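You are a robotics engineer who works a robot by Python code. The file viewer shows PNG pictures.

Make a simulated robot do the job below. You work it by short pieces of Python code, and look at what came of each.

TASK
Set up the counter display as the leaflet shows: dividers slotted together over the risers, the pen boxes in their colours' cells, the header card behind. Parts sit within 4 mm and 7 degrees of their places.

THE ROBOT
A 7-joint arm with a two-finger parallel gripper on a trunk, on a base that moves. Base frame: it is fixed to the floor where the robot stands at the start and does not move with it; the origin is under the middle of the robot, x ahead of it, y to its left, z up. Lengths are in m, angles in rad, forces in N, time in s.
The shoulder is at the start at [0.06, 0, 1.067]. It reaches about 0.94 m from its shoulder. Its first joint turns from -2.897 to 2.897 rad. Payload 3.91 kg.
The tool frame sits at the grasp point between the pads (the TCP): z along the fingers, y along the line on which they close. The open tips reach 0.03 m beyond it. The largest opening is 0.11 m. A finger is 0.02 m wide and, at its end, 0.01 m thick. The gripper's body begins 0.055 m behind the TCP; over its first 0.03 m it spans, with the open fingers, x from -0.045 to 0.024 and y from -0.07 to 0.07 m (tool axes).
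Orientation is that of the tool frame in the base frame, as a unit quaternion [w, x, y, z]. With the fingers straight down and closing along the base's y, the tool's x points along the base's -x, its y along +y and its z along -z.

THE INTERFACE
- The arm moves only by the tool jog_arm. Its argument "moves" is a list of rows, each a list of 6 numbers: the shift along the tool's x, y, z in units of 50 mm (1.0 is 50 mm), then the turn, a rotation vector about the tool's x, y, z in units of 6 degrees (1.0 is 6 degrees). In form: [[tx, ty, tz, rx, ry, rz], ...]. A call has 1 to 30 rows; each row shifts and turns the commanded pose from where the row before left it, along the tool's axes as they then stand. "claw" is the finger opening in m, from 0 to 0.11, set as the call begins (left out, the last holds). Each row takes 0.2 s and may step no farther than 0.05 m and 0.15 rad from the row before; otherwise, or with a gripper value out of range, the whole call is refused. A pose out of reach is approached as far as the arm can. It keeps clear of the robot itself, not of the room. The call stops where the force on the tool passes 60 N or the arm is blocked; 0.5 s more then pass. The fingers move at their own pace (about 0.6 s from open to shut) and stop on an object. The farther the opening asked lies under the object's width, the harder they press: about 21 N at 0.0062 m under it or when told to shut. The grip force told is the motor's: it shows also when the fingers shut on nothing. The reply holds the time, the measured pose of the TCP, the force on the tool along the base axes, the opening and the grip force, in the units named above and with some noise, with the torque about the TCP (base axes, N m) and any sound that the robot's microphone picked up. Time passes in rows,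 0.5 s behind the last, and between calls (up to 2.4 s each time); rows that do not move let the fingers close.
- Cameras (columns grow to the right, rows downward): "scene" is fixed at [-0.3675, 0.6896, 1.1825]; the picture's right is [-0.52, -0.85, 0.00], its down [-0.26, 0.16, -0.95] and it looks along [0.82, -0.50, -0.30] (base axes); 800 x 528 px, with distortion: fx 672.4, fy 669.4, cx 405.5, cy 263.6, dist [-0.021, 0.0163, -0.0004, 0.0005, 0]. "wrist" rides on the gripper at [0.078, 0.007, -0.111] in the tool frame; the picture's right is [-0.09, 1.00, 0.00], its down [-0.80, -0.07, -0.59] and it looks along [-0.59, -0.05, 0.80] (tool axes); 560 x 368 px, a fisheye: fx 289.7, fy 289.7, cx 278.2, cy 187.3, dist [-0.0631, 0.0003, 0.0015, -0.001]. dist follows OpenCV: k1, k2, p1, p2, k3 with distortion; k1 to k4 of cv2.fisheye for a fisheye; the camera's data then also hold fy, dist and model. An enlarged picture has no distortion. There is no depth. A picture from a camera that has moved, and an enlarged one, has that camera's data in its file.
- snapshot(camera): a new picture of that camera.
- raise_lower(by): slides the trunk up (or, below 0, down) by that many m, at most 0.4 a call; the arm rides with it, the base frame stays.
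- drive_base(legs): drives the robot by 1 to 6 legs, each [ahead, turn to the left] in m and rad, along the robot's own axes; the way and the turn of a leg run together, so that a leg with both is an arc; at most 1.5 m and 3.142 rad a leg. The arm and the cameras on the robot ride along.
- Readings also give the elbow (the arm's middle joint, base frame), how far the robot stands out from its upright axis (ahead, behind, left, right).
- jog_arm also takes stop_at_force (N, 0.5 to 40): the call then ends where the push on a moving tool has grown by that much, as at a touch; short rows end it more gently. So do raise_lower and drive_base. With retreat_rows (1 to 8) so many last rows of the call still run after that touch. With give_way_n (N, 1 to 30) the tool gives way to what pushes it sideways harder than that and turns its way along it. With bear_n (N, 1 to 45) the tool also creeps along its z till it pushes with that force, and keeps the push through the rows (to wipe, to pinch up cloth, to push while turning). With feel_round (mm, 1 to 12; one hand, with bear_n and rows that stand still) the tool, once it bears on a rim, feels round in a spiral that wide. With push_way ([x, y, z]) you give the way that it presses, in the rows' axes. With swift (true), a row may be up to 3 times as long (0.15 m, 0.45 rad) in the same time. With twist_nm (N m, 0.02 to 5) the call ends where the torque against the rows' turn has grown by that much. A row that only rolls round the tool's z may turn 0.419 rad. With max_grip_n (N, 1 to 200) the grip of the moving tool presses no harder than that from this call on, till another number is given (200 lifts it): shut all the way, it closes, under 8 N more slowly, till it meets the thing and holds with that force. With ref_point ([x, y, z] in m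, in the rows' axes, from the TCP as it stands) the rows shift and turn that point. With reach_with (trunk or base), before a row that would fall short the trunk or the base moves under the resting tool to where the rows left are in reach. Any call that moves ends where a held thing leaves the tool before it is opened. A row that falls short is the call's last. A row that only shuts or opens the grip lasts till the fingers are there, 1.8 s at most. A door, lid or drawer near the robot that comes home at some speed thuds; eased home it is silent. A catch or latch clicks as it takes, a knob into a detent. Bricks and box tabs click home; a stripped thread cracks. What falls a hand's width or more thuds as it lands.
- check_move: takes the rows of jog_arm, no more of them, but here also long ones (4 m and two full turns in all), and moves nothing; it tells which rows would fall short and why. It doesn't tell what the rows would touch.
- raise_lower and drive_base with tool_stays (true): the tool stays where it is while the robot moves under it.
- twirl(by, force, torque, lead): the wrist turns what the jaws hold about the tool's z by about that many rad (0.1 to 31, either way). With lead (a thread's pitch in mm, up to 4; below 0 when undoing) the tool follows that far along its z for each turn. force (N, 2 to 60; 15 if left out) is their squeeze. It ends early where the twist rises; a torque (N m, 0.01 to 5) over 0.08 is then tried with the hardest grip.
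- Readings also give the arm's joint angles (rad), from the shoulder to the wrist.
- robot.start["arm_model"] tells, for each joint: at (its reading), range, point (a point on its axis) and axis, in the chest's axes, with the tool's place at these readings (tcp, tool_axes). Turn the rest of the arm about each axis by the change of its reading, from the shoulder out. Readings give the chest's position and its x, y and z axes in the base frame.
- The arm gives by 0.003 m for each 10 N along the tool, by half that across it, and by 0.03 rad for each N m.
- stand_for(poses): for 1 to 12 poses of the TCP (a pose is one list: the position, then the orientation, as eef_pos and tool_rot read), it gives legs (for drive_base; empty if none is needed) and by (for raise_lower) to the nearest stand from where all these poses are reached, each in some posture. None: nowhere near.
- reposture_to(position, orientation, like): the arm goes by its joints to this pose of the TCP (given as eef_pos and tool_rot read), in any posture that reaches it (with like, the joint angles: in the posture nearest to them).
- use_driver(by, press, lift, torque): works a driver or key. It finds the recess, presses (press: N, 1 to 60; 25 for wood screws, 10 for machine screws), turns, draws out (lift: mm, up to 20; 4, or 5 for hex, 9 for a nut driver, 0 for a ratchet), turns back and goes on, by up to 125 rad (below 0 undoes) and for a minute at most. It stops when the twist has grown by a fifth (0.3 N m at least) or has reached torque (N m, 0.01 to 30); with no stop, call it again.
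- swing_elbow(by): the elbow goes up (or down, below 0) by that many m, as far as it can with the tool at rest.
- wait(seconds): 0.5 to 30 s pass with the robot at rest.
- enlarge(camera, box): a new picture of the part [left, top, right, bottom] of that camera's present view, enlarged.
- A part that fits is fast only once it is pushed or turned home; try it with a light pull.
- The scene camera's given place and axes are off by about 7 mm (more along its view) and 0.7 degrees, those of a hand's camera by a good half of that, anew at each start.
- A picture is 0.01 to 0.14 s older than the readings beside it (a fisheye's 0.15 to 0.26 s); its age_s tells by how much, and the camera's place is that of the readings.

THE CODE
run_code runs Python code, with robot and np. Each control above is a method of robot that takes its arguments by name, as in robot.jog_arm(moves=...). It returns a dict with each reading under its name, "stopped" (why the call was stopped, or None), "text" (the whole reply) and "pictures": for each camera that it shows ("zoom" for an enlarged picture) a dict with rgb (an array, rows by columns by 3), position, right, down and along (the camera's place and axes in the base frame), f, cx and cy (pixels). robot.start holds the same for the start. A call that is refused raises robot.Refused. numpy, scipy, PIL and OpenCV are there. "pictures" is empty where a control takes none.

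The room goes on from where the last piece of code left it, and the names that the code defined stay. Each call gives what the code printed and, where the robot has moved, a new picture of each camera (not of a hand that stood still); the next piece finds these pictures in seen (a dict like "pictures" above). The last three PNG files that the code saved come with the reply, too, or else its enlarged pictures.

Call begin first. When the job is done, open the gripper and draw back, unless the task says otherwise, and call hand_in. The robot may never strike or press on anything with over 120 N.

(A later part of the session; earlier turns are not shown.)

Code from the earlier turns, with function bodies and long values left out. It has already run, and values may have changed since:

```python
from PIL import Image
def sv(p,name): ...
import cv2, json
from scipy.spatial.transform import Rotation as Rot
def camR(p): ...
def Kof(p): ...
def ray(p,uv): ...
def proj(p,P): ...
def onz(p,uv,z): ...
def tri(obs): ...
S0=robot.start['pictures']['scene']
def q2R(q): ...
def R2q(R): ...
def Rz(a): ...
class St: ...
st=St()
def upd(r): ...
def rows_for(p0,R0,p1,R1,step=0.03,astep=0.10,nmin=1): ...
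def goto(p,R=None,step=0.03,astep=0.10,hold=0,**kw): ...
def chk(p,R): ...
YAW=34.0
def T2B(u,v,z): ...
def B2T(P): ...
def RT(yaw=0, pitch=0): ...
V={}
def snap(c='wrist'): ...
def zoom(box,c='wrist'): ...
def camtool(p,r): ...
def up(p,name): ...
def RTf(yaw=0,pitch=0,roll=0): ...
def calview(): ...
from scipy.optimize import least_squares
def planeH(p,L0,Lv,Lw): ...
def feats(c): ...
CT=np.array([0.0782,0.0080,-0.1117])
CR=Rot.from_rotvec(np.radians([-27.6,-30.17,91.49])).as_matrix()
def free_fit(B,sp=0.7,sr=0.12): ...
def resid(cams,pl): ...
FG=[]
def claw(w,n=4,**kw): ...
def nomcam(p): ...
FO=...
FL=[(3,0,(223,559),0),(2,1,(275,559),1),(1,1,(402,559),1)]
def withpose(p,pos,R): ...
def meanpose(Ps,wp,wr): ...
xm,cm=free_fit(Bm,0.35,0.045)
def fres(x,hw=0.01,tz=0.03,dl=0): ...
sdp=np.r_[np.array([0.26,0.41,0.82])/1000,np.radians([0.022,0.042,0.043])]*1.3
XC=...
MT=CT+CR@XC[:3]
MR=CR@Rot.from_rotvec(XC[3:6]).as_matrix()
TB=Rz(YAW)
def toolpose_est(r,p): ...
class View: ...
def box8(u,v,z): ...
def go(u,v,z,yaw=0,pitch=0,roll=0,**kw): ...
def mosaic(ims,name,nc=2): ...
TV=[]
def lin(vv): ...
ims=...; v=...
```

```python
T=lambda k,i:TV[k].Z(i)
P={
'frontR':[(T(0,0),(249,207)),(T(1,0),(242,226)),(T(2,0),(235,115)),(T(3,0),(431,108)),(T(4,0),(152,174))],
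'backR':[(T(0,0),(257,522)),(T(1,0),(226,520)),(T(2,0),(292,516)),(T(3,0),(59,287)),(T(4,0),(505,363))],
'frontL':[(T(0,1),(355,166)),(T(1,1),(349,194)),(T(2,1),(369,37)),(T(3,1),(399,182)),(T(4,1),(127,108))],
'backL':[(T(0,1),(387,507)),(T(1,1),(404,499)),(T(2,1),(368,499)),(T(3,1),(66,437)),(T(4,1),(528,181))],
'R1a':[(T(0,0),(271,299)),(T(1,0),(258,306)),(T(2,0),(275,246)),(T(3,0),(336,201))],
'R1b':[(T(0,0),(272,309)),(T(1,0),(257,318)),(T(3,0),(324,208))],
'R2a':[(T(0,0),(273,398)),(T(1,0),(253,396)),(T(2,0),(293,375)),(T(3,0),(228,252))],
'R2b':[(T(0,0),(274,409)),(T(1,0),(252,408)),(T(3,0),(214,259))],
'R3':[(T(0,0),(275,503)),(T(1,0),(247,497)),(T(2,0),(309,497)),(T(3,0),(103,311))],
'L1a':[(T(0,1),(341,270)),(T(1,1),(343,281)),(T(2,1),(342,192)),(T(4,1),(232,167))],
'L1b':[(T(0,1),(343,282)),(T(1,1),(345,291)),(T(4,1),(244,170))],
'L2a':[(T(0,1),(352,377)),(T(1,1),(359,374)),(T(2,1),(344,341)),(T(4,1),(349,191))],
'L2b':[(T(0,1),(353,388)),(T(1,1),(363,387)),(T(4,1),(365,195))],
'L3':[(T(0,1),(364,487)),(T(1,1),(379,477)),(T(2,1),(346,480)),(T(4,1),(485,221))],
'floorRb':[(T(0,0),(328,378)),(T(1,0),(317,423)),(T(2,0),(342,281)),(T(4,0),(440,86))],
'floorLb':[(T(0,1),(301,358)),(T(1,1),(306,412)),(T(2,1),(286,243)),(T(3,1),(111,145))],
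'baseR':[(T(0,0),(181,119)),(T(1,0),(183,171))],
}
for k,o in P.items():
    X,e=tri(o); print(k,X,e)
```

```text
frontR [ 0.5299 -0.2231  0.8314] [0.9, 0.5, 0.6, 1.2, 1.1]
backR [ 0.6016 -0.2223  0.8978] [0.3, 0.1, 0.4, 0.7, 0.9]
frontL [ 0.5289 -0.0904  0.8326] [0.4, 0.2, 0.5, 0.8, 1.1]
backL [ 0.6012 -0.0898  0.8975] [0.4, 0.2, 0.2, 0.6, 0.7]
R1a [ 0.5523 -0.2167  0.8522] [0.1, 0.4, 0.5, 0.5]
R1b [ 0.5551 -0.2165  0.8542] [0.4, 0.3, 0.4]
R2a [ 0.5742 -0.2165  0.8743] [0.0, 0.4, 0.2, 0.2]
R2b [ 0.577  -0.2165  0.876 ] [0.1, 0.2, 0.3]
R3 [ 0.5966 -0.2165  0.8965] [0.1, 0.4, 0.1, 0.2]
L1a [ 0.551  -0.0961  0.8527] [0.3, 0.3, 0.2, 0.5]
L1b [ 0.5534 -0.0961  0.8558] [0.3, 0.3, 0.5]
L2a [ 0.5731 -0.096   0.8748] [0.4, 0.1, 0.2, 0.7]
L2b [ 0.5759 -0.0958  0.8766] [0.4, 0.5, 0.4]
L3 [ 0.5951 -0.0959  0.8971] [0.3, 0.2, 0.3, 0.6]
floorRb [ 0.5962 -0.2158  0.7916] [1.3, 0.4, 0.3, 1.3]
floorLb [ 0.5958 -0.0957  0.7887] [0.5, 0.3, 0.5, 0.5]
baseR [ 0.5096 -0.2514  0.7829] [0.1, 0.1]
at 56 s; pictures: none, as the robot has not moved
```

```python
from scipy.ndimage import map_coordinates, gaussian_filter
def prep(z):
    if '_f' not in z:
        z['_f']=np.stack([gaussian_filter(np.sqrt(z['rgb'][...,c].astype(np.float32)+4)*16,0.8) for c in range(3)])
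    return z['_f']
def pproj(z,pos,R,P):
    c=(P-pos)@R
    return c[...,:2]/c[...,2:]*z['f']+[z['cx'],z['cy']]
def find_edges(z,pos,R,segs,k,sp=6,thr=2.5,mask=None):
    # returns list of (segment index, t, image point)
    F=prep(z); H,W=F.shape[1:]; out=[]
    offs=np.arange(-k-1.5,k+1.51,0.5)
    for i,(A,B) in enumerate(segs):
        if min(((A-pos)@R)[2],((B-pos)@R)[2])<0.02: continue
        a,b=pproj(z,pos,R,np.array([A,B])); L=np.linalg.norm(b-a)
        if L<8: continue
        n=int(min(40,max(2,L/sp))); ts=(np.arange(n)+0.5)/n; ts=3/L+ts*(1-6/L)
        P3=A+ts[:,None]*(B-A); P=pproj(z,pos,R,P3); d=(b-a)/L; nn=np.array([-d[1],d[0]])
        ok=(P[:,0]>k+3)&(P[:,0]<W-k-4)&(P[:,1]>k+3)&(P[:,1]<H-k-4)
        if mask is not None: ok&=mask(P3,pos)
        if not ok.any(): continue
        P=P[ok]
        S=0
        for e in (-1.5,0,1.5):
            Q=P[:,None,:]+offs[None,:,None]*nn+e*d
            S=S+np.stack([map_coordinates(F[c],[Q[...,1],Q[...,0]],order=1) for c in range(3)])/3
        G=np.linalg.norm(S[...,2:]-S[...,:-2],axis=0); o=offs[1:-1]
        for m in range(len(P)):
            g=G[m]; pk=np.where((g[1:-1]>g[:-2])&(g[1:-1]>=g[2:])&(g[1:-1]>thr))[0]+1
            if len(pk)==0: continue
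            j=pk[np.argmax(g[pk]*np.exp(-0.5*(o[pk]/(0.7*k))**2))]
            den=g[j-1]-2*g[j]+g[j+1]; dd=0.5*(g[j-1]-g[j+1])/den if den!=0 else 0
            out.append((i,P[m]+(o[j]+0.5*dd)*nn))
    if not out: return np.zeros(0,int),np.zeros((0,2))
    return np.array([o[0] for o in out]),np.array([o[1] for o in out])
def edist(z,pos,R,segs,idx,pts):
    q=pproj(z,pos,R,segs[idx]); d=q[:,1]-q[:,0]; d/=np.linalg.norm(d,axis=1,keepdims=True); e=pts-q[:,0]
    return d[:,0]*e[:,1]-d[:,1]*e[:,0]
def vpose(v,d=None,tool=False):
    pos,R=(MT,MR) if tool else (v.tp+v.tR@MT,v.tR@MR)
    if d is None: return pos,R
    return pos+d[:3],Rot.from_rotvec(d[3:]).as_matrix()@R
def fit(model,x0,views,ks=(8,5,3,2),sig=None,sp=0.00035,sr=0.05,free=True,sel=None,mask=None,tool=False,D0=None,verbose=True,zsel=None):
    x0=np.array(x0,float); n=len(x0); nv=len(views)
    x=np.r_[x0,np.zeros(6*nv if free else 0) if D0 is None else np.ravel(D0)]
    sig=np.full(n,0.01) if sig is None else np.array(sig,float)
    dl=lambda x,i: x[n+6*i:n+6*i+6] if free else None
    for k in ks:
        segs=np.array(model(x[:n])); M=[]
        for i,v in enumerate(views):
            pos,R=vpose(v,dl(x,i),tool)
            for j,z in enumerate(v.z):
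                if zsel is not None and j not in zsel: continue
                use=np.arange(len(segs)) if sel is None else np.array(sel(x[:n],segs,pos),int)
                idx,pts=find_edges(z,pos,R,segs[use],k*max(1,z['f']/1000),mask=mask)
                if len(idx): M.append((i,z,use[idx],pts))
        def f(x):
            segs=np.array(model(x[:n])); ps=[vpose(v,dl(x,i),tool) for i,v in enumerate(views)]
            o=[edist(z,*ps[i],segs,idx,pts)/1.5 for i,z,idx,pts in M]
            e=np.concatenate(o); c=0.25*k/1.5; e=np.sign(e)*c*np.sqrt(np.log1p((e/c)**2))
            o=[e,(x[:n]-x0)/sig]
            if free: d=x[n:].reshape(nv,6); o+=[d[:,:3].ravel()/sp,np.degrees(d[:,3:]).ravel()/sr]
            return np.concatenate(o)
        s=least_squares(f,x,x_scale=0.001,max_nfev=15,diff_step=None); x=s.x
    segs=np.array(model(x[:n])); e=np.concatenate([edist(z,*vpose(views[i],dl(x,i),tool),segs,idx,pts) for i,z,idx,pts in M])
    try: sd=np.sqrt(np.diag(np.linalg.inv(s.jac.T@s.jac)))[:n]
    except Exception: sd=np.zeros(n)
    if verbose: print('n',len(e),'med|e| %.2f'%np.median(abs(e)))
    fit.sd=sd; fit.D=x[n:].reshape(nv,6) if free else [None]*nv; fit.e=e; fit.M=M
    return x[:n]
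def draw(z,pos,R,segs,col=(255,0,255),im=None,sc=1):
    if im is None: im=cv2.resize(z['rgb'],None,fx=sc,fy=sc,interpolation=cv2.INTER_CUBIC).copy()
    for A,B in np.array(segs):
        if min(((A-pos)@R)[2],((B-pos)@R)[2])<0.02: continue
        a,b=((pproj(z,pos,R,np.array([A,B]))+0.5)*sc-0.5)*16
        cv2.line(im,tuple(int(t) for t in a),tuple(int(t) for t in b),col,1,cv2.LINE_AA,4)
    return im
def loop(P): return [(P[i],P[(i+1)%len(P)]) for i in range(len(P))]
def place(S,u,v,th,z=0): return np.array(S)@Rot.from_euler('z',th).as_matrix().T+[u,v,z]
TN='u0 v0 th Wi tl t a1 a1e a2 a2e a3 Di zf zb zl0 sl'.split()
def tray_local(x):
    u0,v0,th,Wi,tl,t,a1,a1e,a2,a2e,a3,Di,zf,zb,zl0,sl=x
    S=[]; Wo=Wi+tl+t; zl=lambda a: zl0+sl*a
    for s in (-1,1):
        for a,b in ((0,a1),(a1e,a2),(a2e,a3)):
            S+=loop([(a,s*Wi,zl(a)),(b,s*Wi,zl(b)),(b,s*(Wi+tl),zl(b)),(a,s*(Wi+tl),zl(a))])
    S+=[((0,-Wo,zf),(0,Wo,zf)),((Di+t,-Wo,zb),(Di+t,Wo,zb)),((-t,-Wo,zf),(-t,Wo,zf)),((Di,-Wo,zb),(Di,Wo,zb))]
    for s in (-1,1): S+=[((0,s*Wo,zf),(Di,s*Wo,zb))]
    return np.array(S)
def tray(x): return place(tray_local(x),*x[:3])
x0=[0.5315,-0.1563,0.008,0.0602,0.004,0.002,0.0202,0.023,0.0422,0.045,0.0645,0.068,0.832,0.8978,0.8325,1.0]
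sg=[0.01]*15+[0.1]
XT=fit(tray,x0,TV,ks=(5,4,3,2),sig=sg)
for n_,a,b in zip(TN,XT,fit.sd): print(n_,round(a*1000,2),round(b*1000,2))
print(np.c_[fit.D[:,:3]*1000,np.degrees(fit.D[:,3:])].round(2))
mosaic([draw(TV[i].z[j],*vpose(TV[i],fit.D[i]),tray(XT)) for i,j in ((1,0),(1,1),(3,0),(4,1))],'o.png')
```

```text
n 2957 med|e| 0.22
u0 531.79 0.2
v0 -156.46 0.18
th 5.78 0.52
Wi 60.2 0.16
tl 4.07 0.02
t 2.29 0.03
a1 19.7 0.1
a1e 22.42 0.1
a2 41.72 0.13
a2e 44.51 0.14
a3 63.96 0.18
Di 67.5 0.18
zf 832.13 0.77
zb 897.59 0.59
zl0 832.79 0.76
sl 998.69 2.38
[[ 0.   -0.06 -0.4  -0.01  0.01 -0.  ]
 [ 0.02 -0.08  0.02  0.   -0.01 -0.01]
 [-0.13  0.23 -0.1   0.    0.02  0.02]
 [-0.43  0.14  0.24  0.    0.06  0.03]
 [ 0.54 -0.22  0.25 -0.   -0.07  0.01]]
at 56 s; pictures: o.png
```

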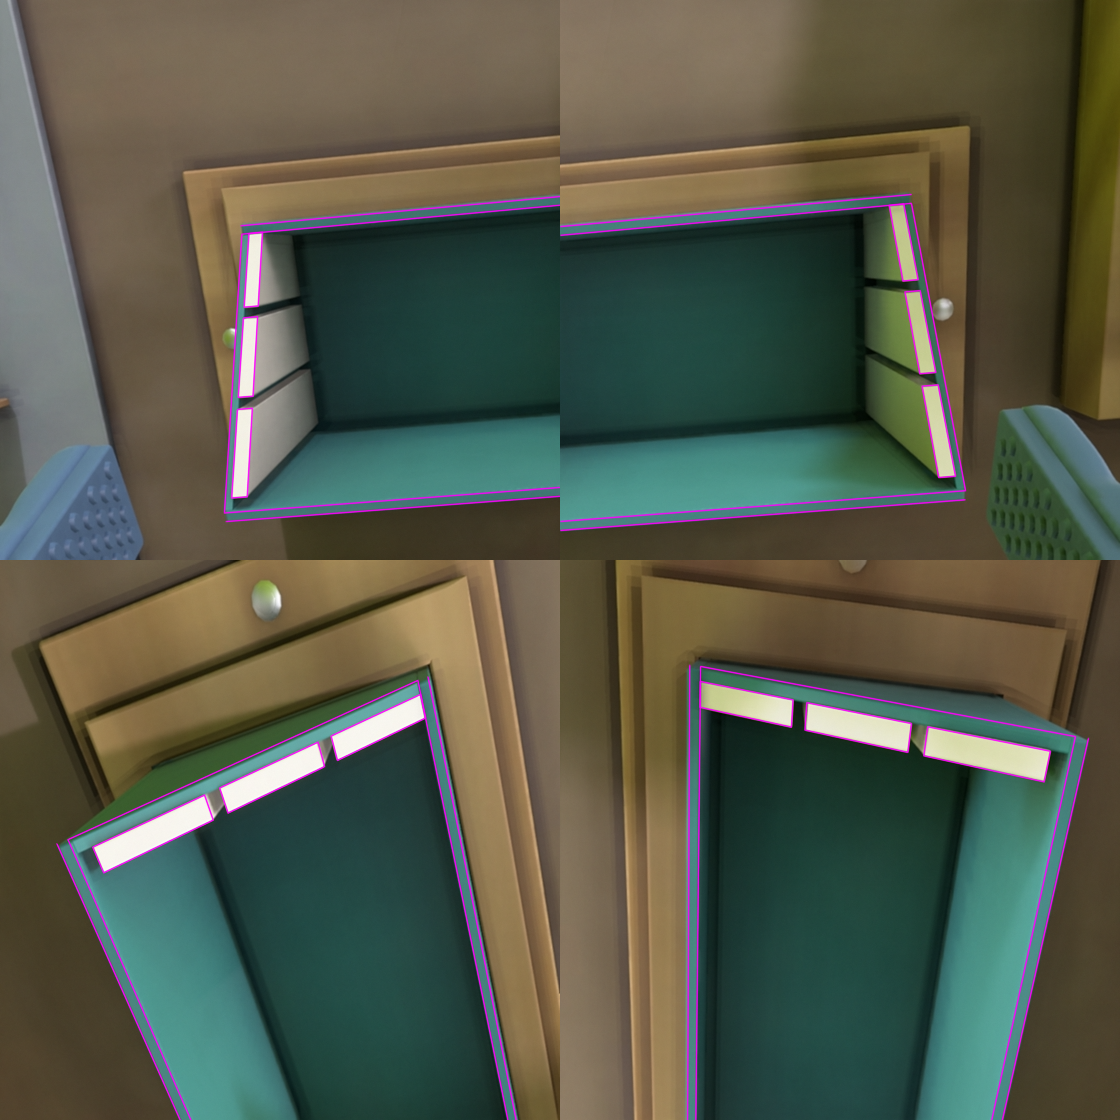

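```python
go(0.52,-0.20,1.07)
RV=[]
go(0.52,-0.38,1.06,0,0); v=View(); RV.append(v)
v.zoom(box8((0.43,0.53),(-0.45,-0.31),(0.80,0.90))); v.zoom(box8((0.55,0.67),(-0.45,-0.31),(0.80,0.90)))
mosaic(v.z,'r1.png')
go(0.50,-0.36,1.03,0,35); v=View(); RV.append(v)
v.zoom(box8((0.56,0.66),(-0.46,-0.31),(0.80,0.90))); v.zoom(box8((0.68,0.75),(-0.46,-0.31),(0.80,1.05)))
mosaic(v.z,'r2.png')
```

```text
at 62 s; pictures: scene, wrist, r1.png, r2.png
```

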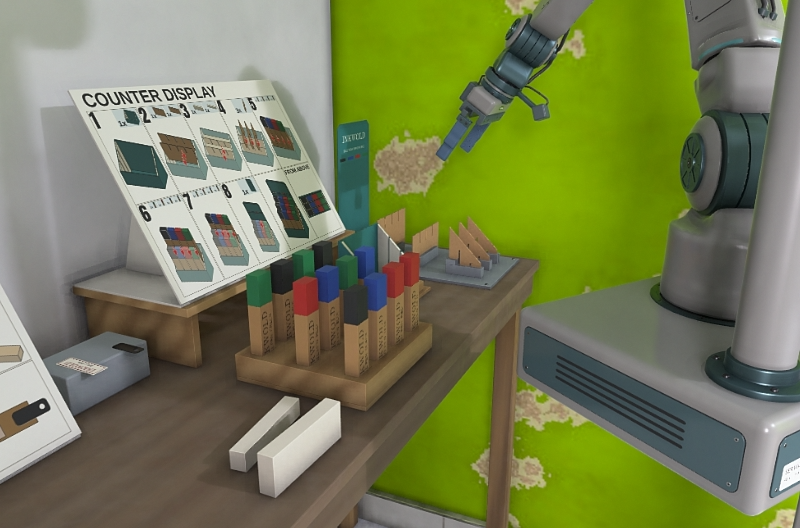

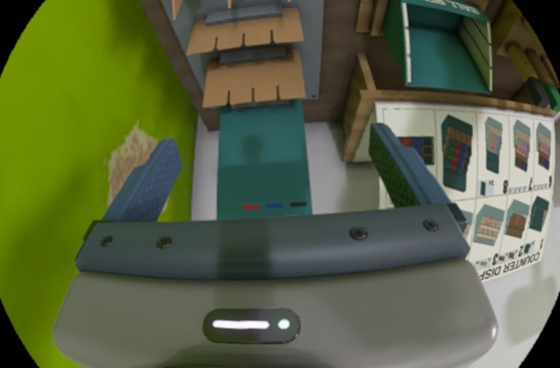

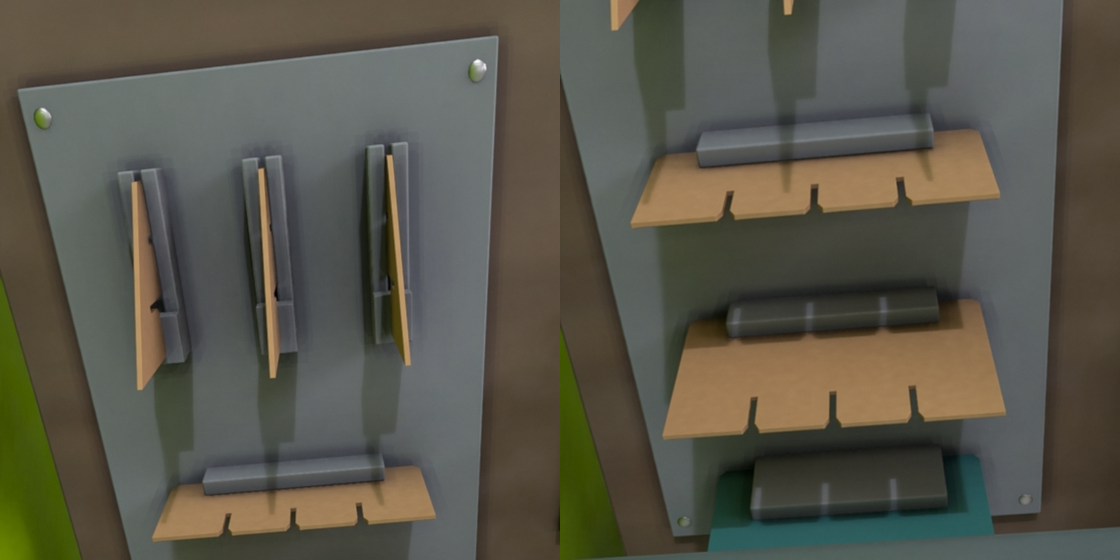

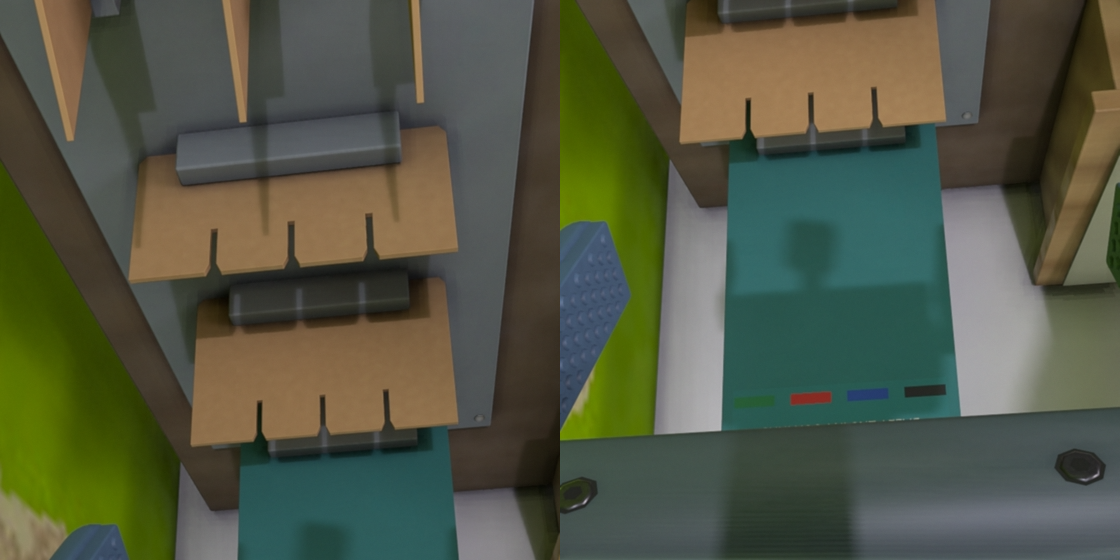

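```python
Q=lambda k,i:RV[k].Z(i)
P={'sR':[(Q(0,1),(71,226)),(Q(1,0),(129,280))],'sL':[(Q(0,1),(440,197)),(Q(1,0),(459,250))],
'tR':[(Q(0,1),(104,437)),(Q(1,0),(191,445))],'tL':[(Q(0,1),(446,414)),(Q(1,0),(458,423))],
'sbotL':[(Q(0,1),(415,129)),(Q(1,0),(441,128))],'tbotL':[(Q(0,1),(413,300)),(Q(1,0),(441,279))],
'c1':[(Q(0,0),(140,389)),(Q(1,0),(70,141))],'c2':[(Q(0,0),(273,377)),(Q(1,0),(243,122))],'c3':[(Q(0,0),(408,364)),(Q(1,0),(421,102))],
'hL':[(Q(0,1),(415,454)),(S0,(0,0))][:1]*2}
for k,o in list(P.items())[:-1]:
    X,e=tri(o); print(k,X,e)
# header from scene + early wrist view
print(B2T(tri([(S0,(338,126)),(V['l'],(87,161))])[0]),B2T(tri([(S0,(369,124)),(V['l'],(43,160))])[0]))
```

```text
sR [ 0.5821 -0.455   0.8483] [0.1, 0.1]
sL [ 0.5811 -0.3266  0.8498] [0.1, 0.1]
tR [ 0.6562 -0.4538  0.8722] [0.3, 0.3]
tL [ 0.6558 -0.3265  0.8723] [0.2, 0.2]
sbotL [ 0.5786 -0.3286  0.7872] [0.3, 0.3]
tbotL [ 0.6546 -0.3287  0.7858] [0.2, 0.2]
c1 [ 0.5116 -0.4409  0.8735] [0.0, 0.0]
c2 [ 0.5114 -0.3909  0.8734] [0.0, 0.0]
c3 [ 0.5108 -0.341   0.8736] [0.1, 0.1]
[ 0.7301 -0.33    1.0544] [ 0.7109 -0.422   1.0496]
at 62 s; pictures: none, as the robot has not moved
```

```python
def gy(u,v,z,yaw=0,pitch=0,**kw):
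    kw.setdefault('step',0.04); kw.setdefault('astep',0.14)
    return goto(T2B(u,v,z),RT(yaw,pitch),**kw)
gy(0.50,-0.33,1.03,0,0)
print(chk(T2B(0.48,-0.34,0.96),RT(-90,35)))
gy(0.48,-0.33,1.0,-90,20)
gy(0.48,-0.34,0.96,-90,35); v=View(); RV.append(v)
v.zoom(box8((0.44,0.515),(-0.345,-0.34),(0.785,0.88)));v.zoom(box8((0.44,0.515),(-0.445,-0.39),(0.785,0.88)))
mosaic(v.z,'r3.png')
gy(0.56,-0.38,1.0,-90,0); v=View(); RV.append(v)
v.zoom(box8((0.44,0.515),(-0.445,-0.34),(0.785,0.88)));v.zoom(box8((0.57,0.665),(-0.455,-0.32),(0.785,0.88)))
mosaic(v.z,'r4.png')
```

```text
every row is in reach
at 70 s; pictures: scene, wrist, r3.png, r4.png
```

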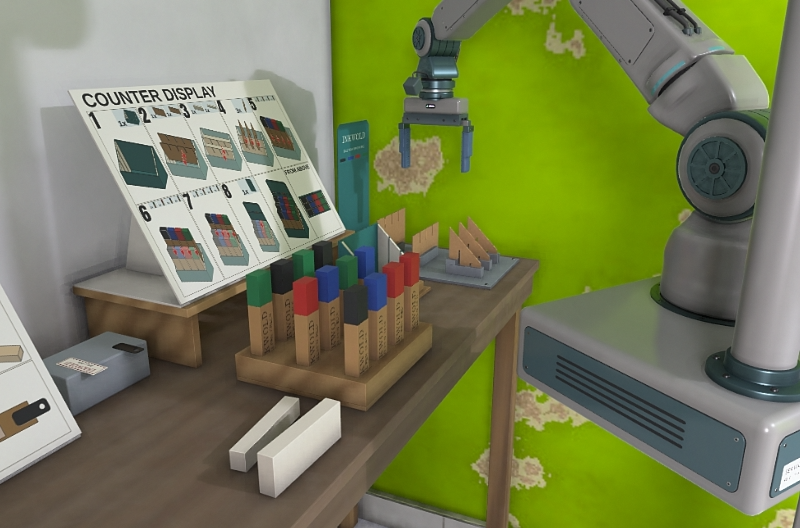

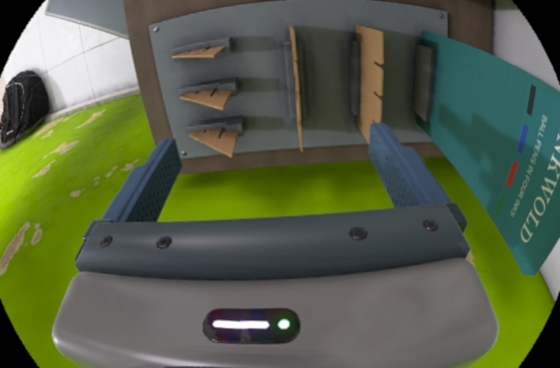

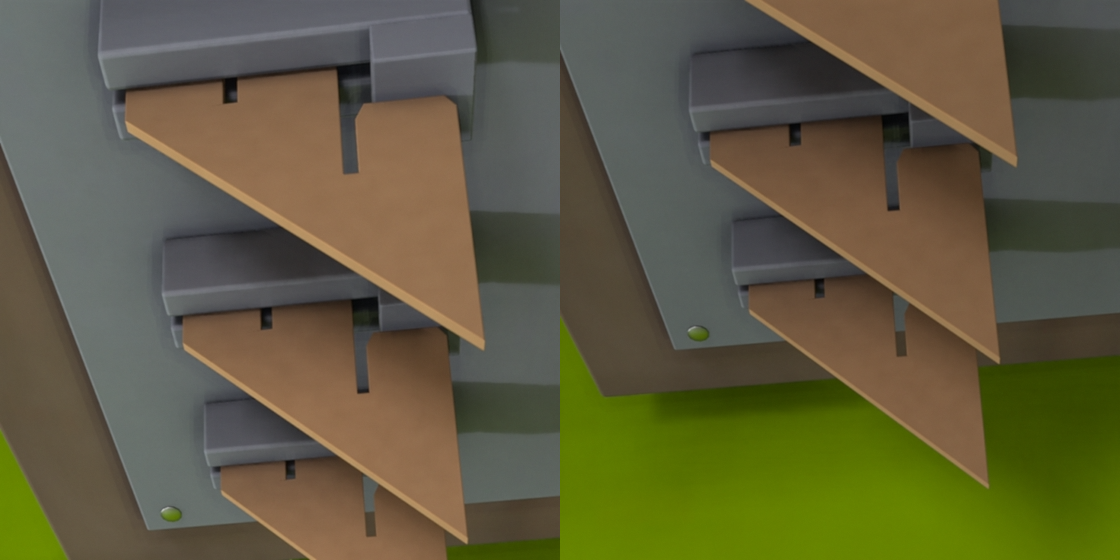

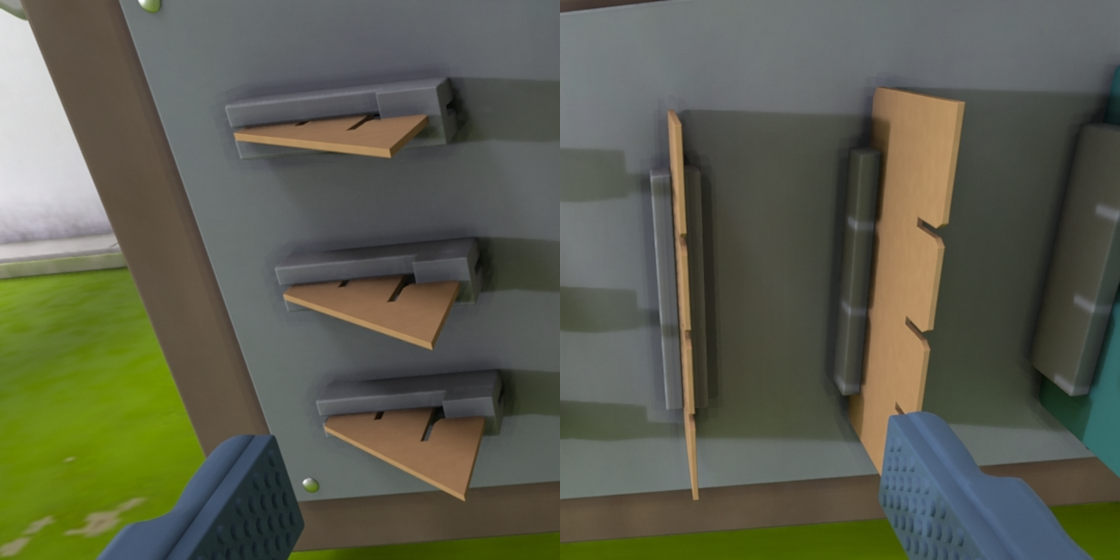

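```python
def prism(poly,h):
    # poly in (y,z), CCW seen from +x ; extruded along x in [-h,h]; returns segs, normals(2 per seg)
    poly=np.array(poly,float); n=len(poly); S=[];Nn=[]
    area=np.sum(poly[:,0]*np.roll(poly[:,1],-1)-np.roll(poly[:,0],-1)*poly[:,1]); sg=np.sign(area)
    en=[]
    for i in range(n):
        d=poly[(i+1)%n]-poly[i]; d=d/(np.linalg.norm(d)+1e-12); en.append(sg*np.array([0,d[1],-d[0]]))
    for i in range(n):
        a,b=poly[i],poly[(i+1)%n]
        for s in (-1,1):
            S.append(((s*h,*a),(s*h,*b))); Nn.append((en[i],(s,0,0)))
        S.append(((-h,*a),(h,*a))); Nn.append((en[i],en[i-1]))
    return np.array(S),np.array(Nn)
def vis(S,Nn,pos,eps=0.03):
    d=pos-S.mean(1); d/=np.linalg.norm(d,axis=1,keepdims=True)
    return np.where((np.einsum('ijk,ik->ij',Nn,d)>eps).any(1))[0]
class Obj:
    def __init__(s,fn): s.fn=fn
    def __call__(s,x): return s.fn(x)[0]
    def sel(s,x,segs,pos): S,Nn=s.fn(x); return vis(S,Nn,pos)
    def vs(s,x,pos): S,Nn=s.fn(x); return S[vis(S,Nn,pos)]
def xf(SN,p,R): return SN[0]@R.T+p, SN[1]@R.T
def eul(yaw,ry=0,rx=0): return Rot.from_euler('ZYX',[yaw,ry,rx]).as_matrix()
def longpoly(hw,H,pit,sw,sd,ch,cb):
    # origin at top centre
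    P=[(-hw+cb,-H),(hw-cb,-H),(hw,-H+cb),(hw,0)]
    for c in (pit,0,-pit): P+=[(c+sw/2+ch,0),(c+sw/2,-ch*CHR),(c+sw/2,-sd),(c-sw/2,-sd),(c-sw/2,-ch*CHR),(c-sw/2-ch,0)]
    return P+[(-hw,0),(-hw,-H+cb)]
CHR=1.0
def longm(x): return xf(prism(longpoly(*x[6:13]),x[5]/2),x[:3],eul(x[3],x[4]))
LG=Obj(longm)
LN='u v ztop yaw lean thick hw H pitch sw sd ch cb'.split()
XL={}
for nm,x0 in (('short',[0.5806,-0.3908,0.849,0.007,0.0,0.002,0.0638,0.063,0.0305,0.0027,0.02,0.002,0.002]),('tall',[0.655,-0.3902,0.8722,0.004,0.0,0.002,0.0638,0.086,0.0305,0.0027,0.02,0.002,0.002])):
    XL[nm]=fit(LG,x0,RV,ks=(6,4,3,2),sig=[0.003]*3+[0.02,0.02,0.0005]+[0.003]*7,sel=LG.sel)
    print(nm,{a:(round(b*1000,2),round(c*1000,2)) for a,b,c in zip(LN,XL[nm],fit.sd)})
    print(np.c_[fit.D[:,:3]*1000,np.degrees(fit.D[:,3:])].round(2))
ims=[]
for i,j in ((0,1),(1,0),(3,1)):
    pr=vpose(RV[i],fit.D[i]); im=draw(RV[i].z[j],*pr,LG.vs(XL['short'],pr[0])); ims.append(draw(RV[i].z[j],*pr,LG.vs(XL['tall'],pr[0]),im=im))
mosaic(ims,'o.png')
```

```text
n 657 med|e| 0.14
short {'u': (np.float64(580.26), np.float64(0.39)), 'v': (np.float64(-390.66), np.float64(0.32)), 'ztop': (np.float64(850.83), np.float64(0.79)), 'yaw': (np.float64(5.08), np.float64(0.99)), 'lean': (np.float64(8.98), np.float64(4.24)), 'thick': (np.float64(1.75), np.float64(0.06)), 'hw': (np.float64(63.58), np.float64(0.19)), 'H': (np.float64(65.42), np.float64(0.65)), 'pitch': (np.float64(30.6), np.float64(0.12)), 'sw': (np.float64(2.63), np.float64(0.15)), 'sd': (np.float64(19.83), np.float64(3.0)), 'ch': (np.float64(2.01), np.float64(2.82)), 'cb': (np.float64(2.0), np.float64(3.0))}
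[[-0.07  0.02 -0.15  0.01  0.01 -0.01]
 [-0.06  0.07  0.11 -0.    0.    0.01]
 [-0.    0.    0.    0.    0.    0.  ]
 [ 0.14 -0.09  0.01 -0.01 -0.01  0.02]]
n 801 med|e| 0.17
tall {'u': (np.float64(655.77), np.float64(0.59)), 'v': (np.float64(-390.68), np.float64(0.31)), 'ztop': (np.float64(873.34), np.float64(0.79)), 'yaw': (np.float64(5.43), np.float64(1.22)), 'lean': (np.float64(9.33), np.float64(3.45)), 'thick': (np.float64(0.06), np.float64(0.07)), 'hw': (np.float64(63.93), np.float64(0.19)), 'H': (np.float64(85.54), np.float64(0.65)), 'pitch': (np.float64(30.71), np.float64(0.11)), 'sw': (np.float64(2.53), np.float64(0.13)), 'sd': (np.float64(21.91), np.float64(0.8)), 'ch': (np.float64(2.0), np.float64(3.0)), 'cb': (np.float64(2.0), np.float64(3.0))}
[[-0.03 -0.15 -0.28 -0.01  0.01 -0.02]
 [-0.08 -0.03  0.34 -0.02 -0.02 -0.  ]
 [ 0.   -0.   -0.    0.   -0.   -0.  ]
 [ 0.09  0.19 -0.07  0.02 -0.    0.01]]
at 70 s; pictures: o.png
```

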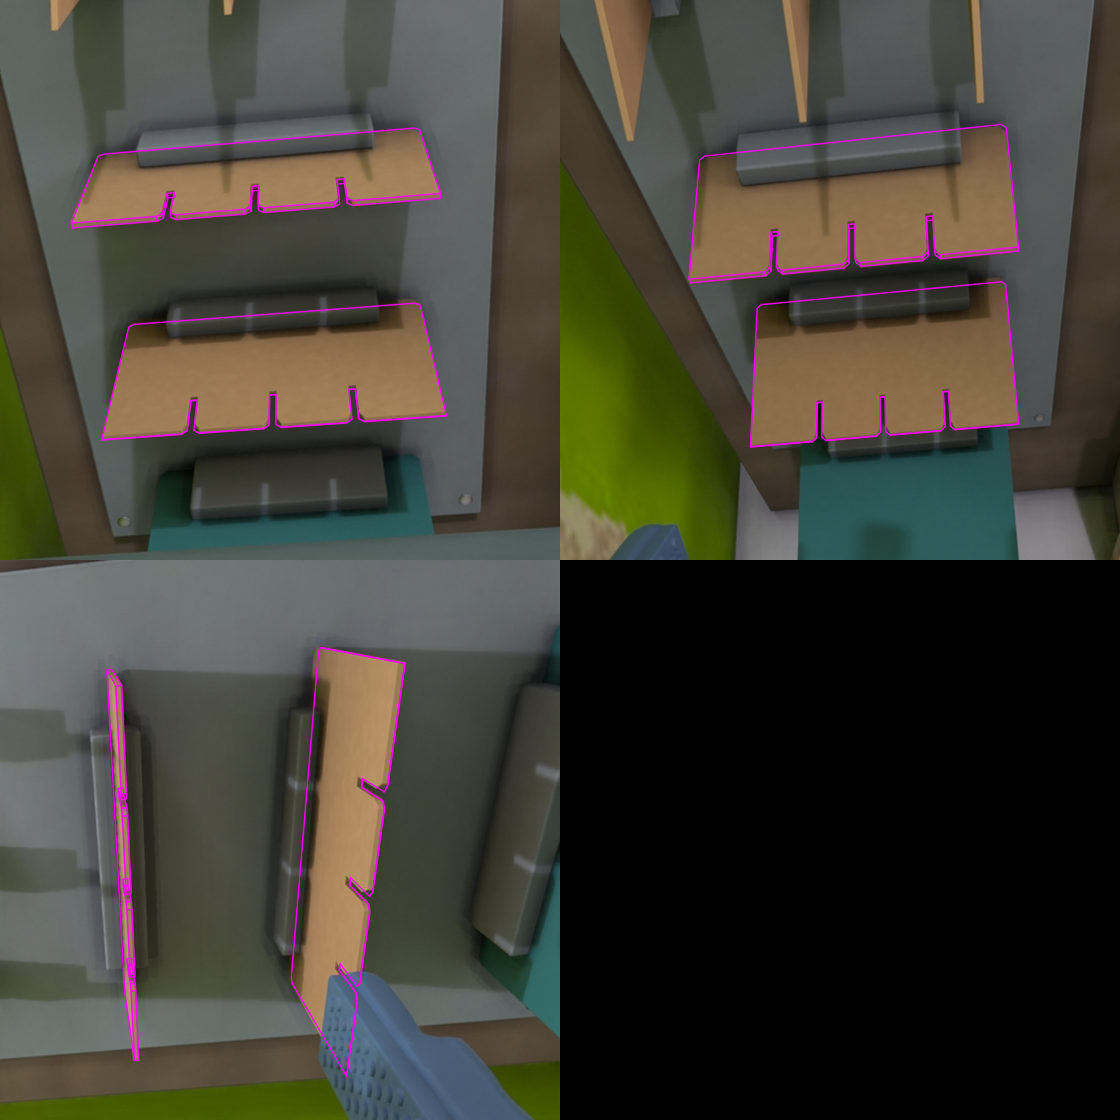

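```python
def vis(S,Nn,pos,eps=0.0):
    d=pos-S.mean(1); d/=np.linalg.norm(d,axis=1,keepdims=True)
    k=np.einsum('ijk,ik->ij',Nn,d)>eps
    return np.where(k.sum(1)==1)[0]
def show(names,x,sd=None): print(' '.join('%s=%.2f%s'%(a,b*1000,'' if sd is None else '(%.2f)'%(sd[i]*1000)) for i,(a,b) in enumerate(zip(names,x))))
CHR=1.5
for nm,x0 in (('short',[0.5806,-0.3908,0.850,0.005,0.0,0.002,0.0638,0.064,0.0306,0.0027,0.021,0.002,0.002]),('tall',[0.655,-0.3906,0.8725,0.005,0.0,0.002,0.0638,0.086,0.0306,0.0027,0.021,0.002,0.002])):
    XL[nm]=fit(LG,x0,RV,ks=(5,4,3,2),sig=[0.003]*3+[0.02,0.02,0.0003]+[0.003]*7,sel=LG.sel)
    show(LN,XL[nm],fit.sd)
def onplane(p,uv,o,n):
    d=ray(p,uv); n=np.array(n,float); t=((np.array(o)-p['position'])@n)/(d@n); return p['position']+d*np.array(t)[...,None]
pts=[(125,91),(128,121),(483,341),(457,105),(445,97),(364,104),(356,118),(357,172),(343,174),(337,70),(237,102),(224,103)]
print(onplane(RV[2].Z(0),pts,[0,-0.340,0],[0,1,0])*1000)
```

```text
n 506 med|e| 0.20
u=580.05(0.42) v=-390.81(0.33) ztop=851.07(0.80) yaw=5.43(1.22) lean=-3.55(4.08) thick=1.98(0.23) hw=63.59(0.20) H=66.85(0.62) pitch=30.70(0.14) sw=2.91(0.19) sd=22.33(0.70) ch=2.00(0.38) cb=2.00(3.00)
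n 520 med|e| 0.20
u=655.10(0.59) v=-390.55(0.31) ztop=872.90(0.79) yaw=6.25(1.53) lean=-4.45(4.36) thick=1.85(0.24) hw=63.66(0.19) H=84.35(0.68) pitch=30.71(0.12) sw=2.76(0.16) sd=20.75(1.19) ch=1.83(0.66) cb=2.00(3.00)
[[ 448.1998 -340.      803.6142]
 [ 449.0034 -340.      812.0497]
 [ 510.3104 -340.      873.5323]
 [ 510.7198 -340.      816.6036]
 [ 508.7012 -340.      814.1495]
 [ 493.6522 -340.      813.8544]
 [ 491.9812 -340.      817.3901]
 [ 491.4639 -340.      831.4323]
 [ 488.9184 -340.      831.5959]
 [ 489.0398 -340.      803.7781]
 [ 469.8207 -340.      809.841 ]
 [ 467.3433 -340.      809.7559]]
at 70 s; pictures: none, as the robot has not moved
```

```python
gy(0.52,-0.30,1.07,-60,0)
PV=[]
gy(0.50,0.065,1.08,0,0); v=View(); PV.append(v)
v.zoom(box8((0.43,0.58),(-0.03,0.065),(0.82,0.93)));v.zoom(box8((0.43,0.58),(0.065,0.16),(0.82,0.93)))
mosaic(v.z,'p1.png')
gy(0.47,0.27,1.0,0,0); v=View(); SV=[v]
v.zoom(box8((0.40,0.50),(0.21,0.35),(0.785,0.83)))
gy(0.44,0.28,0.96,0,25); v=View(); SV.append(v)
v.zoom(box8((0.40,0.50),(0.21,0.35),(0.785,0.83)))
mosaic([SV[0].z[0],SV[1].z[0]],'p2.png')
```

```text
at 78 s; pictures: scene, wrist, p1.png, p2.png
```

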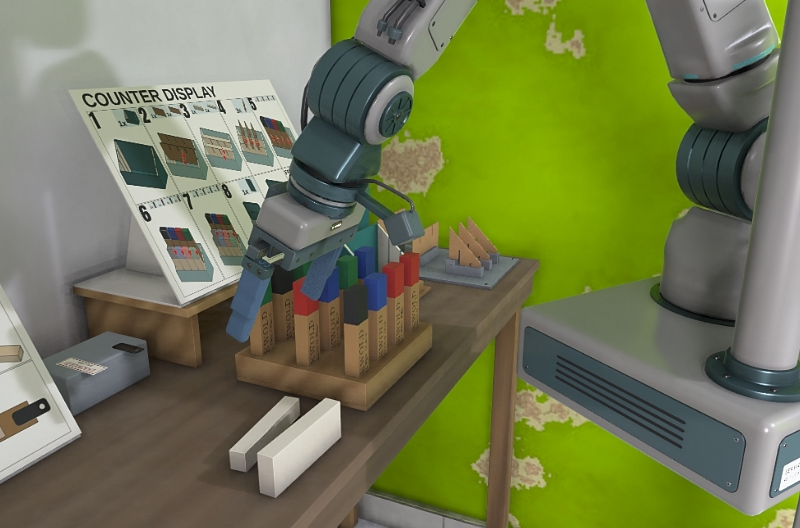

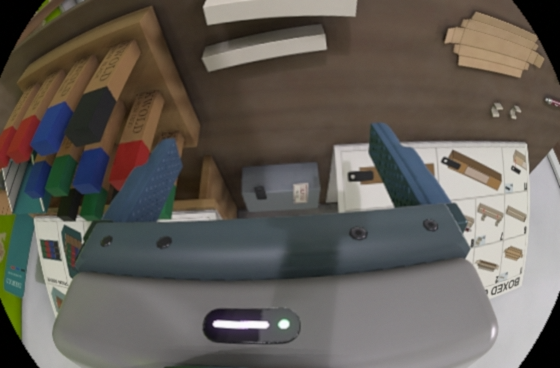

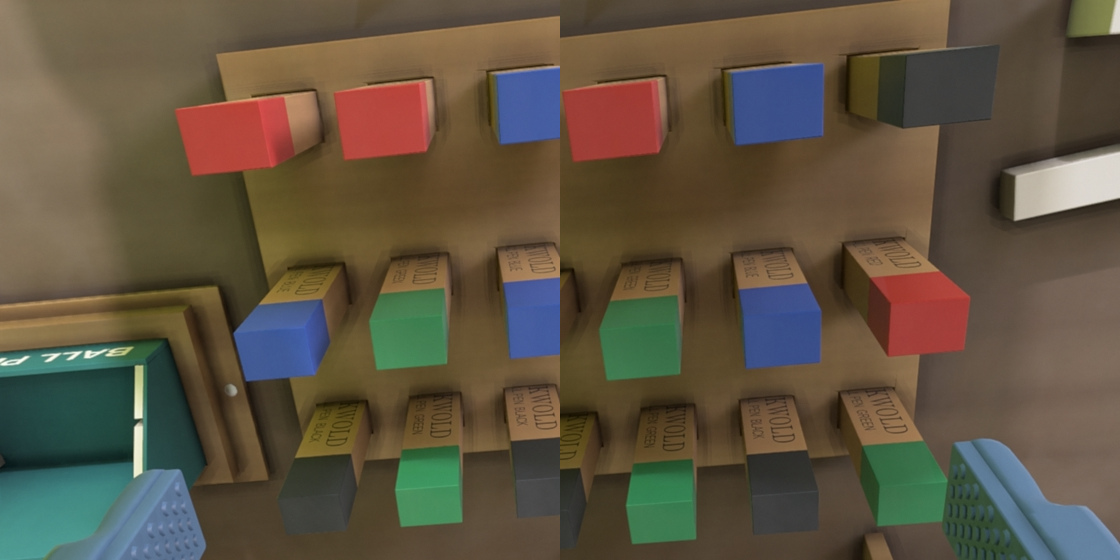

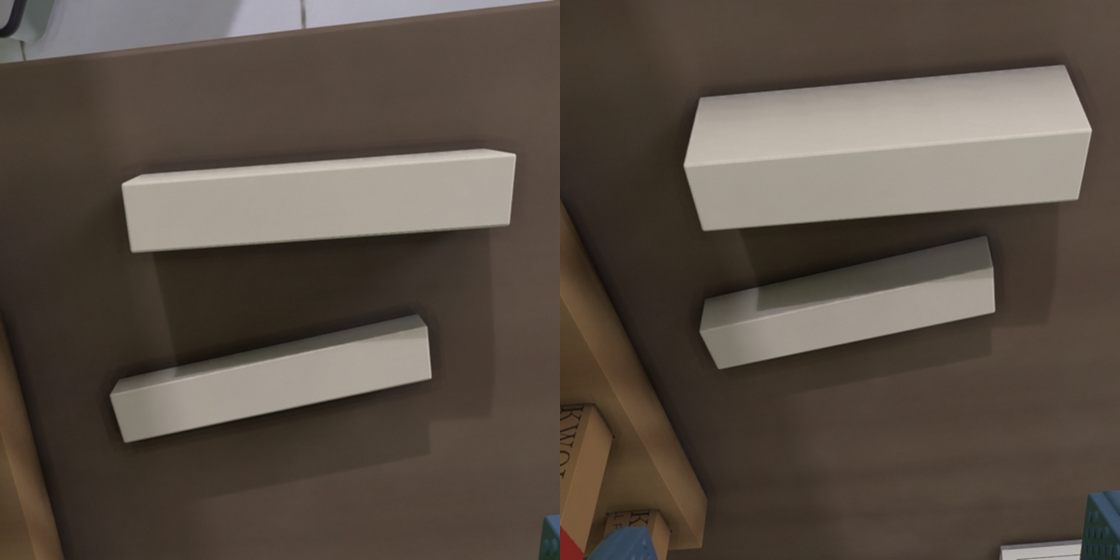

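```python
gy(0.46,0.27,1.02,0,0)
gy(0.45,0.27,1.0,-80,5); v=View(); SV.append(v); v.zoom(box8((0.40,0.50),(0.21,0.35),(0.785,0.83)))
gy(0.48,0.15,1.05,-70,10); v=View(); PV.append(v)
v.zoom(box8((0.43,0.505),(-0.03,0.16),(0.82,0.93)));v.zoom(box8((0.505,0.58),(-0.03,0.16),(0.82,0.93)))
gy(0.47,0.065,1.06,0,22); v=View(); PV.append(v)
v.zoom(box8((0.43,0.58),(-0.03,0.065),(0.82,0.93)));v.zoom(box8((0.43,0.58),(0.065,0.16),(0.82,0.93)))
mosaic(PV[1].z+PV[2].z,'p1.png')
Q=lambda k,i:SV[k].Z(i)
for a,b in [((122,185),(124,165)),((516,154),(532,129)),((509,224),(518,199)),((132,252),(143,231)),((141,174),(140,97)),((485,149),(504,65)),((110,394),(140,331)),((427,326),(433,266)),((432,378),(435,312)),((125,443),(159,369)),((418,314),(427,236))]:
    print(*tri([(Q(0,0),a),(Q(1,0),b)]))
```

```text
[0.412  0.2319 0.8202] [0.2, 0.2]
[0.414  0.3512 0.82  ] [0.3, 0.3]
[0.4322 0.3508 0.8203] [0.2, 0.2]
[0.43   0.2317 0.821 ] [0.3, 0.3]
[0.4115 0.2321 0.777 ] [0.2, 0.2]
[0.4142 0.3511 0.7761] [0.3, 0.3]
[0.4785 0.2115 0.7985] [0.1, 0.1]
[0.4647 0.3299 0.7966] [0.3, 0.3]
[0.4826 0.3321 0.798 ] [0.3, 0.3]
[0.4976 0.2134 0.7975] [0.2, 0.2]
[0.4644 0.3297 0.7767] [0.0, 0.0]
at 86 s; pictures: scene, wrist, p1.png
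```

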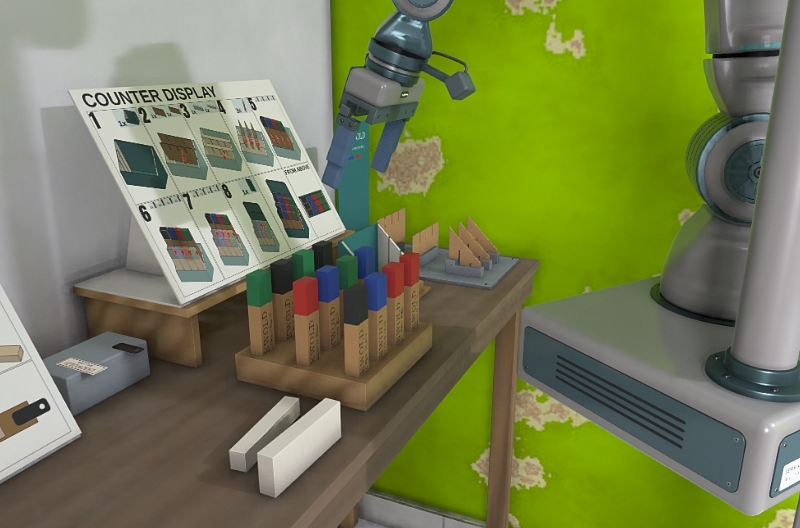

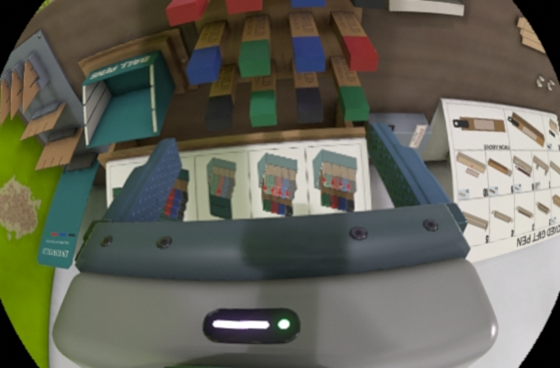

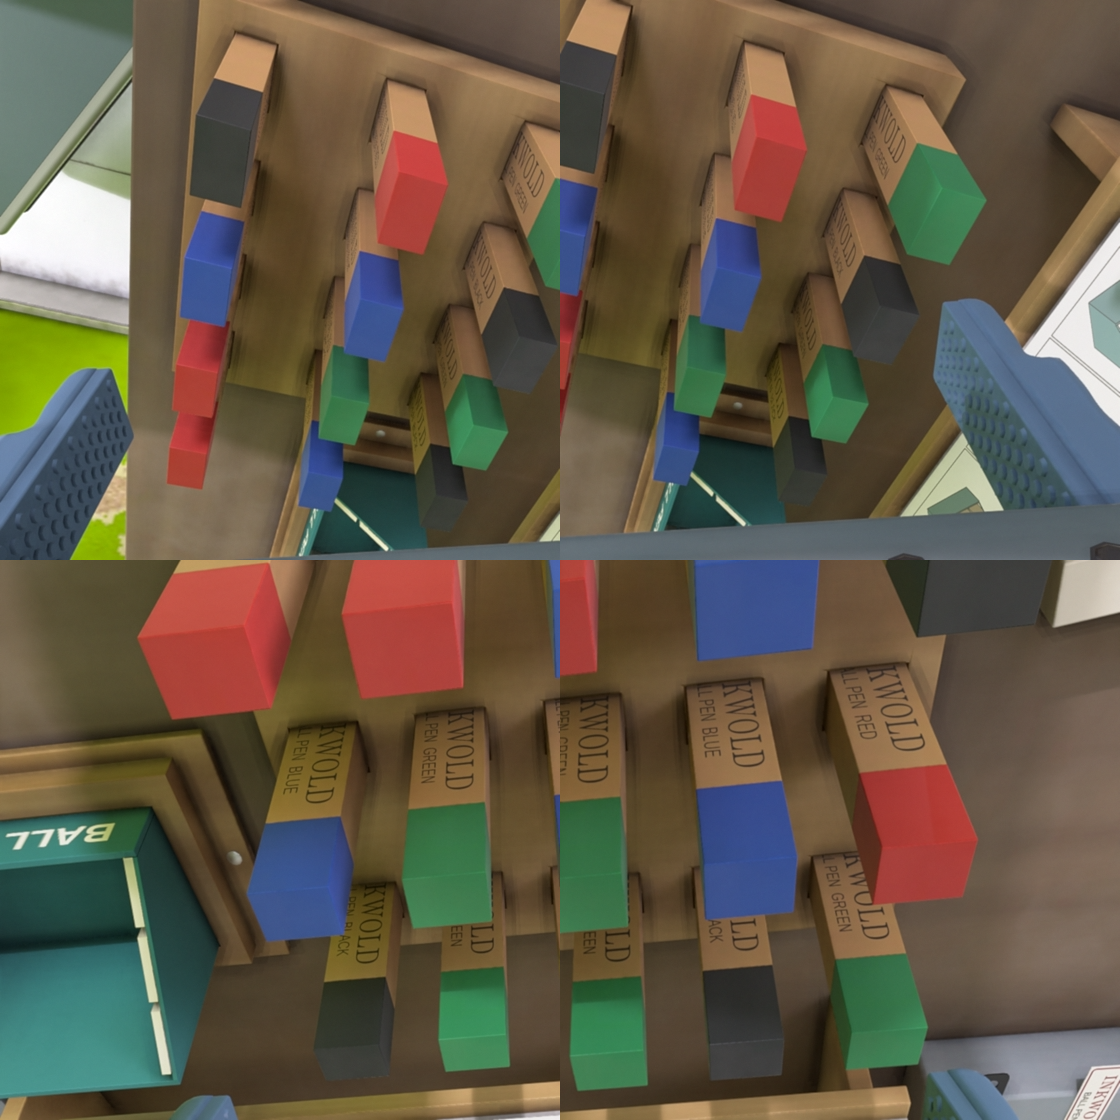

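```python
Q=lambda k,i:PV[k].Z(i)
for o in [[(Q(0,0),(192,175)),(Q(2,0),(171,159)),(Q(1,0),(199,487))],[(Q(0,1),(331,356)),(Q(2,1),(312,344)),(Q(1,0),(424,253))],[(Q(0,1),(378,521)),(Q(2,1),(359,505)),(Q(1,1),(426,199))],[(Q(0,1),(402,349)),(Q(2,1),(402,337)),(Q(1,0),(447,180))],[(Q(0,1),(311,273)),(Q(2,1),(299,212))],[(Q(0,1),(283,241)),(Q(2,1),(269,112))]]:
    print(*tri(o))
def boxm(x): # u v ztop yaw ry rx  thick width H
    w=x[7]/2; return xf(prism([(-w,-x[8]),(w,-x[8]),(w,0),(-w,0)],x[6]/2),x[:3],eul(x[3],x[4],x[5]))
def visall(S,Nn,pos,eps=0.0):
    d=pos-S.mean(1); d/=np.linalg.norm(d,axis=1,keepdims=True)
    k=np.einsum('ijk,ik->ij',Nn,d)
    return np.where(((k>0).sum(1)==1)|((k>0.15).sum(1)==2))[0]
class ObjA(Obj):
    def sel(s,x,segs,pos): S,Nn=s.fn(x); return visall(S,Nn,pos)
    def vs(s,x,pos): S,Nn=s.fn(x); return S[visall(S,Nn,pos)]
BX=ObjA(boxm); BN='u v ztop yaw ry rx thick width H'.split()
XR={}
for nm,x0 in (('tall',[0.4221,0.2914,0.8204,-0.018,0,0,0.0182,0.1192,0.044]),('short',[0.4808,0.2717,0.798,0.12,0,0,0.0182,0.1192,0.022])):
    XR[nm]=fit(BX,x0,SV,ks=(6,4,3,2),sig=[0.003]*3+[0.02,0.001,0.001]+[0.003]*3,sel=BX.sel); show(BN,XR[nm],fit.sd)
for uv in [(226,137),(382,122),(530,104)]: print(onz(Q(0,0),uv,0.923))
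for uv in [(281,354),(410,343),(322,513),(430,505)]: print(onz(Q(0,0),uv,0.923))
for uv in [(220,104),(390,88),(222,341),(370,326),(225,513),(348,503)]: print(onz(Q(0,1),uv,0.923))
```

```text
[ 0.4461 -0.0157  0.9184] [1.6, 0.6, 2.1]
[0.5141 0.1358 0.9188] [1.3, 0.9, 0.7]
[0.5823 0.1617 0.9185] [1.5, 1.0, 1.3]
[0.5139 0.162  0.9178] [1.1, 0.5, 1.5]
[0.4961 0.1355 0.8783] [0.4, 0.4]
[0.4963 0.1353 0.8118] [0.1, 0.1]
n 361 med|e| 0.15
u=421.43(0.29) v=291.35(0.27) ztop=822.72(0.95) yaw=-18.53(0.98) ry=-0.23(0.87) rx=-0.06(0.97) thick=18.54(0.10) width=118.50(0.48) H=45.14(0.35)
n 389 med|e| 0.09
u=479.80(0.42) v=271.61(0.30) ztop=799.10(1.00) yaw=121.83(1.11) ry=-0.03(0.98) rx=0.03(0.98) thick=18.69(0.10) width=119.25(0.43) H=21.13(0.24)
[ 0.4381 -0.0007  0.923 ]
[0.4381 0.0486 0.923 ]
[0.4371 0.0943 0.923 ]
[0.506  0.0014 0.923 ]
[0.5057 0.0491 0.923 ]
[0.5729 0.0037 0.923 ]
[0.5726 0.0494 0.923 ]
[0.4376 0.0982 0.923 ]
[0.4377 0.1473 0.923 ]
[0.5056 0.098  0.923 ]
[0.5046 0.1483 0.923 ]
[0.5726 0.0984 0.923 ]
[0.5719 0.1466 0.923 ]
at 86 s; pictures: none, as the robot has not moved
```

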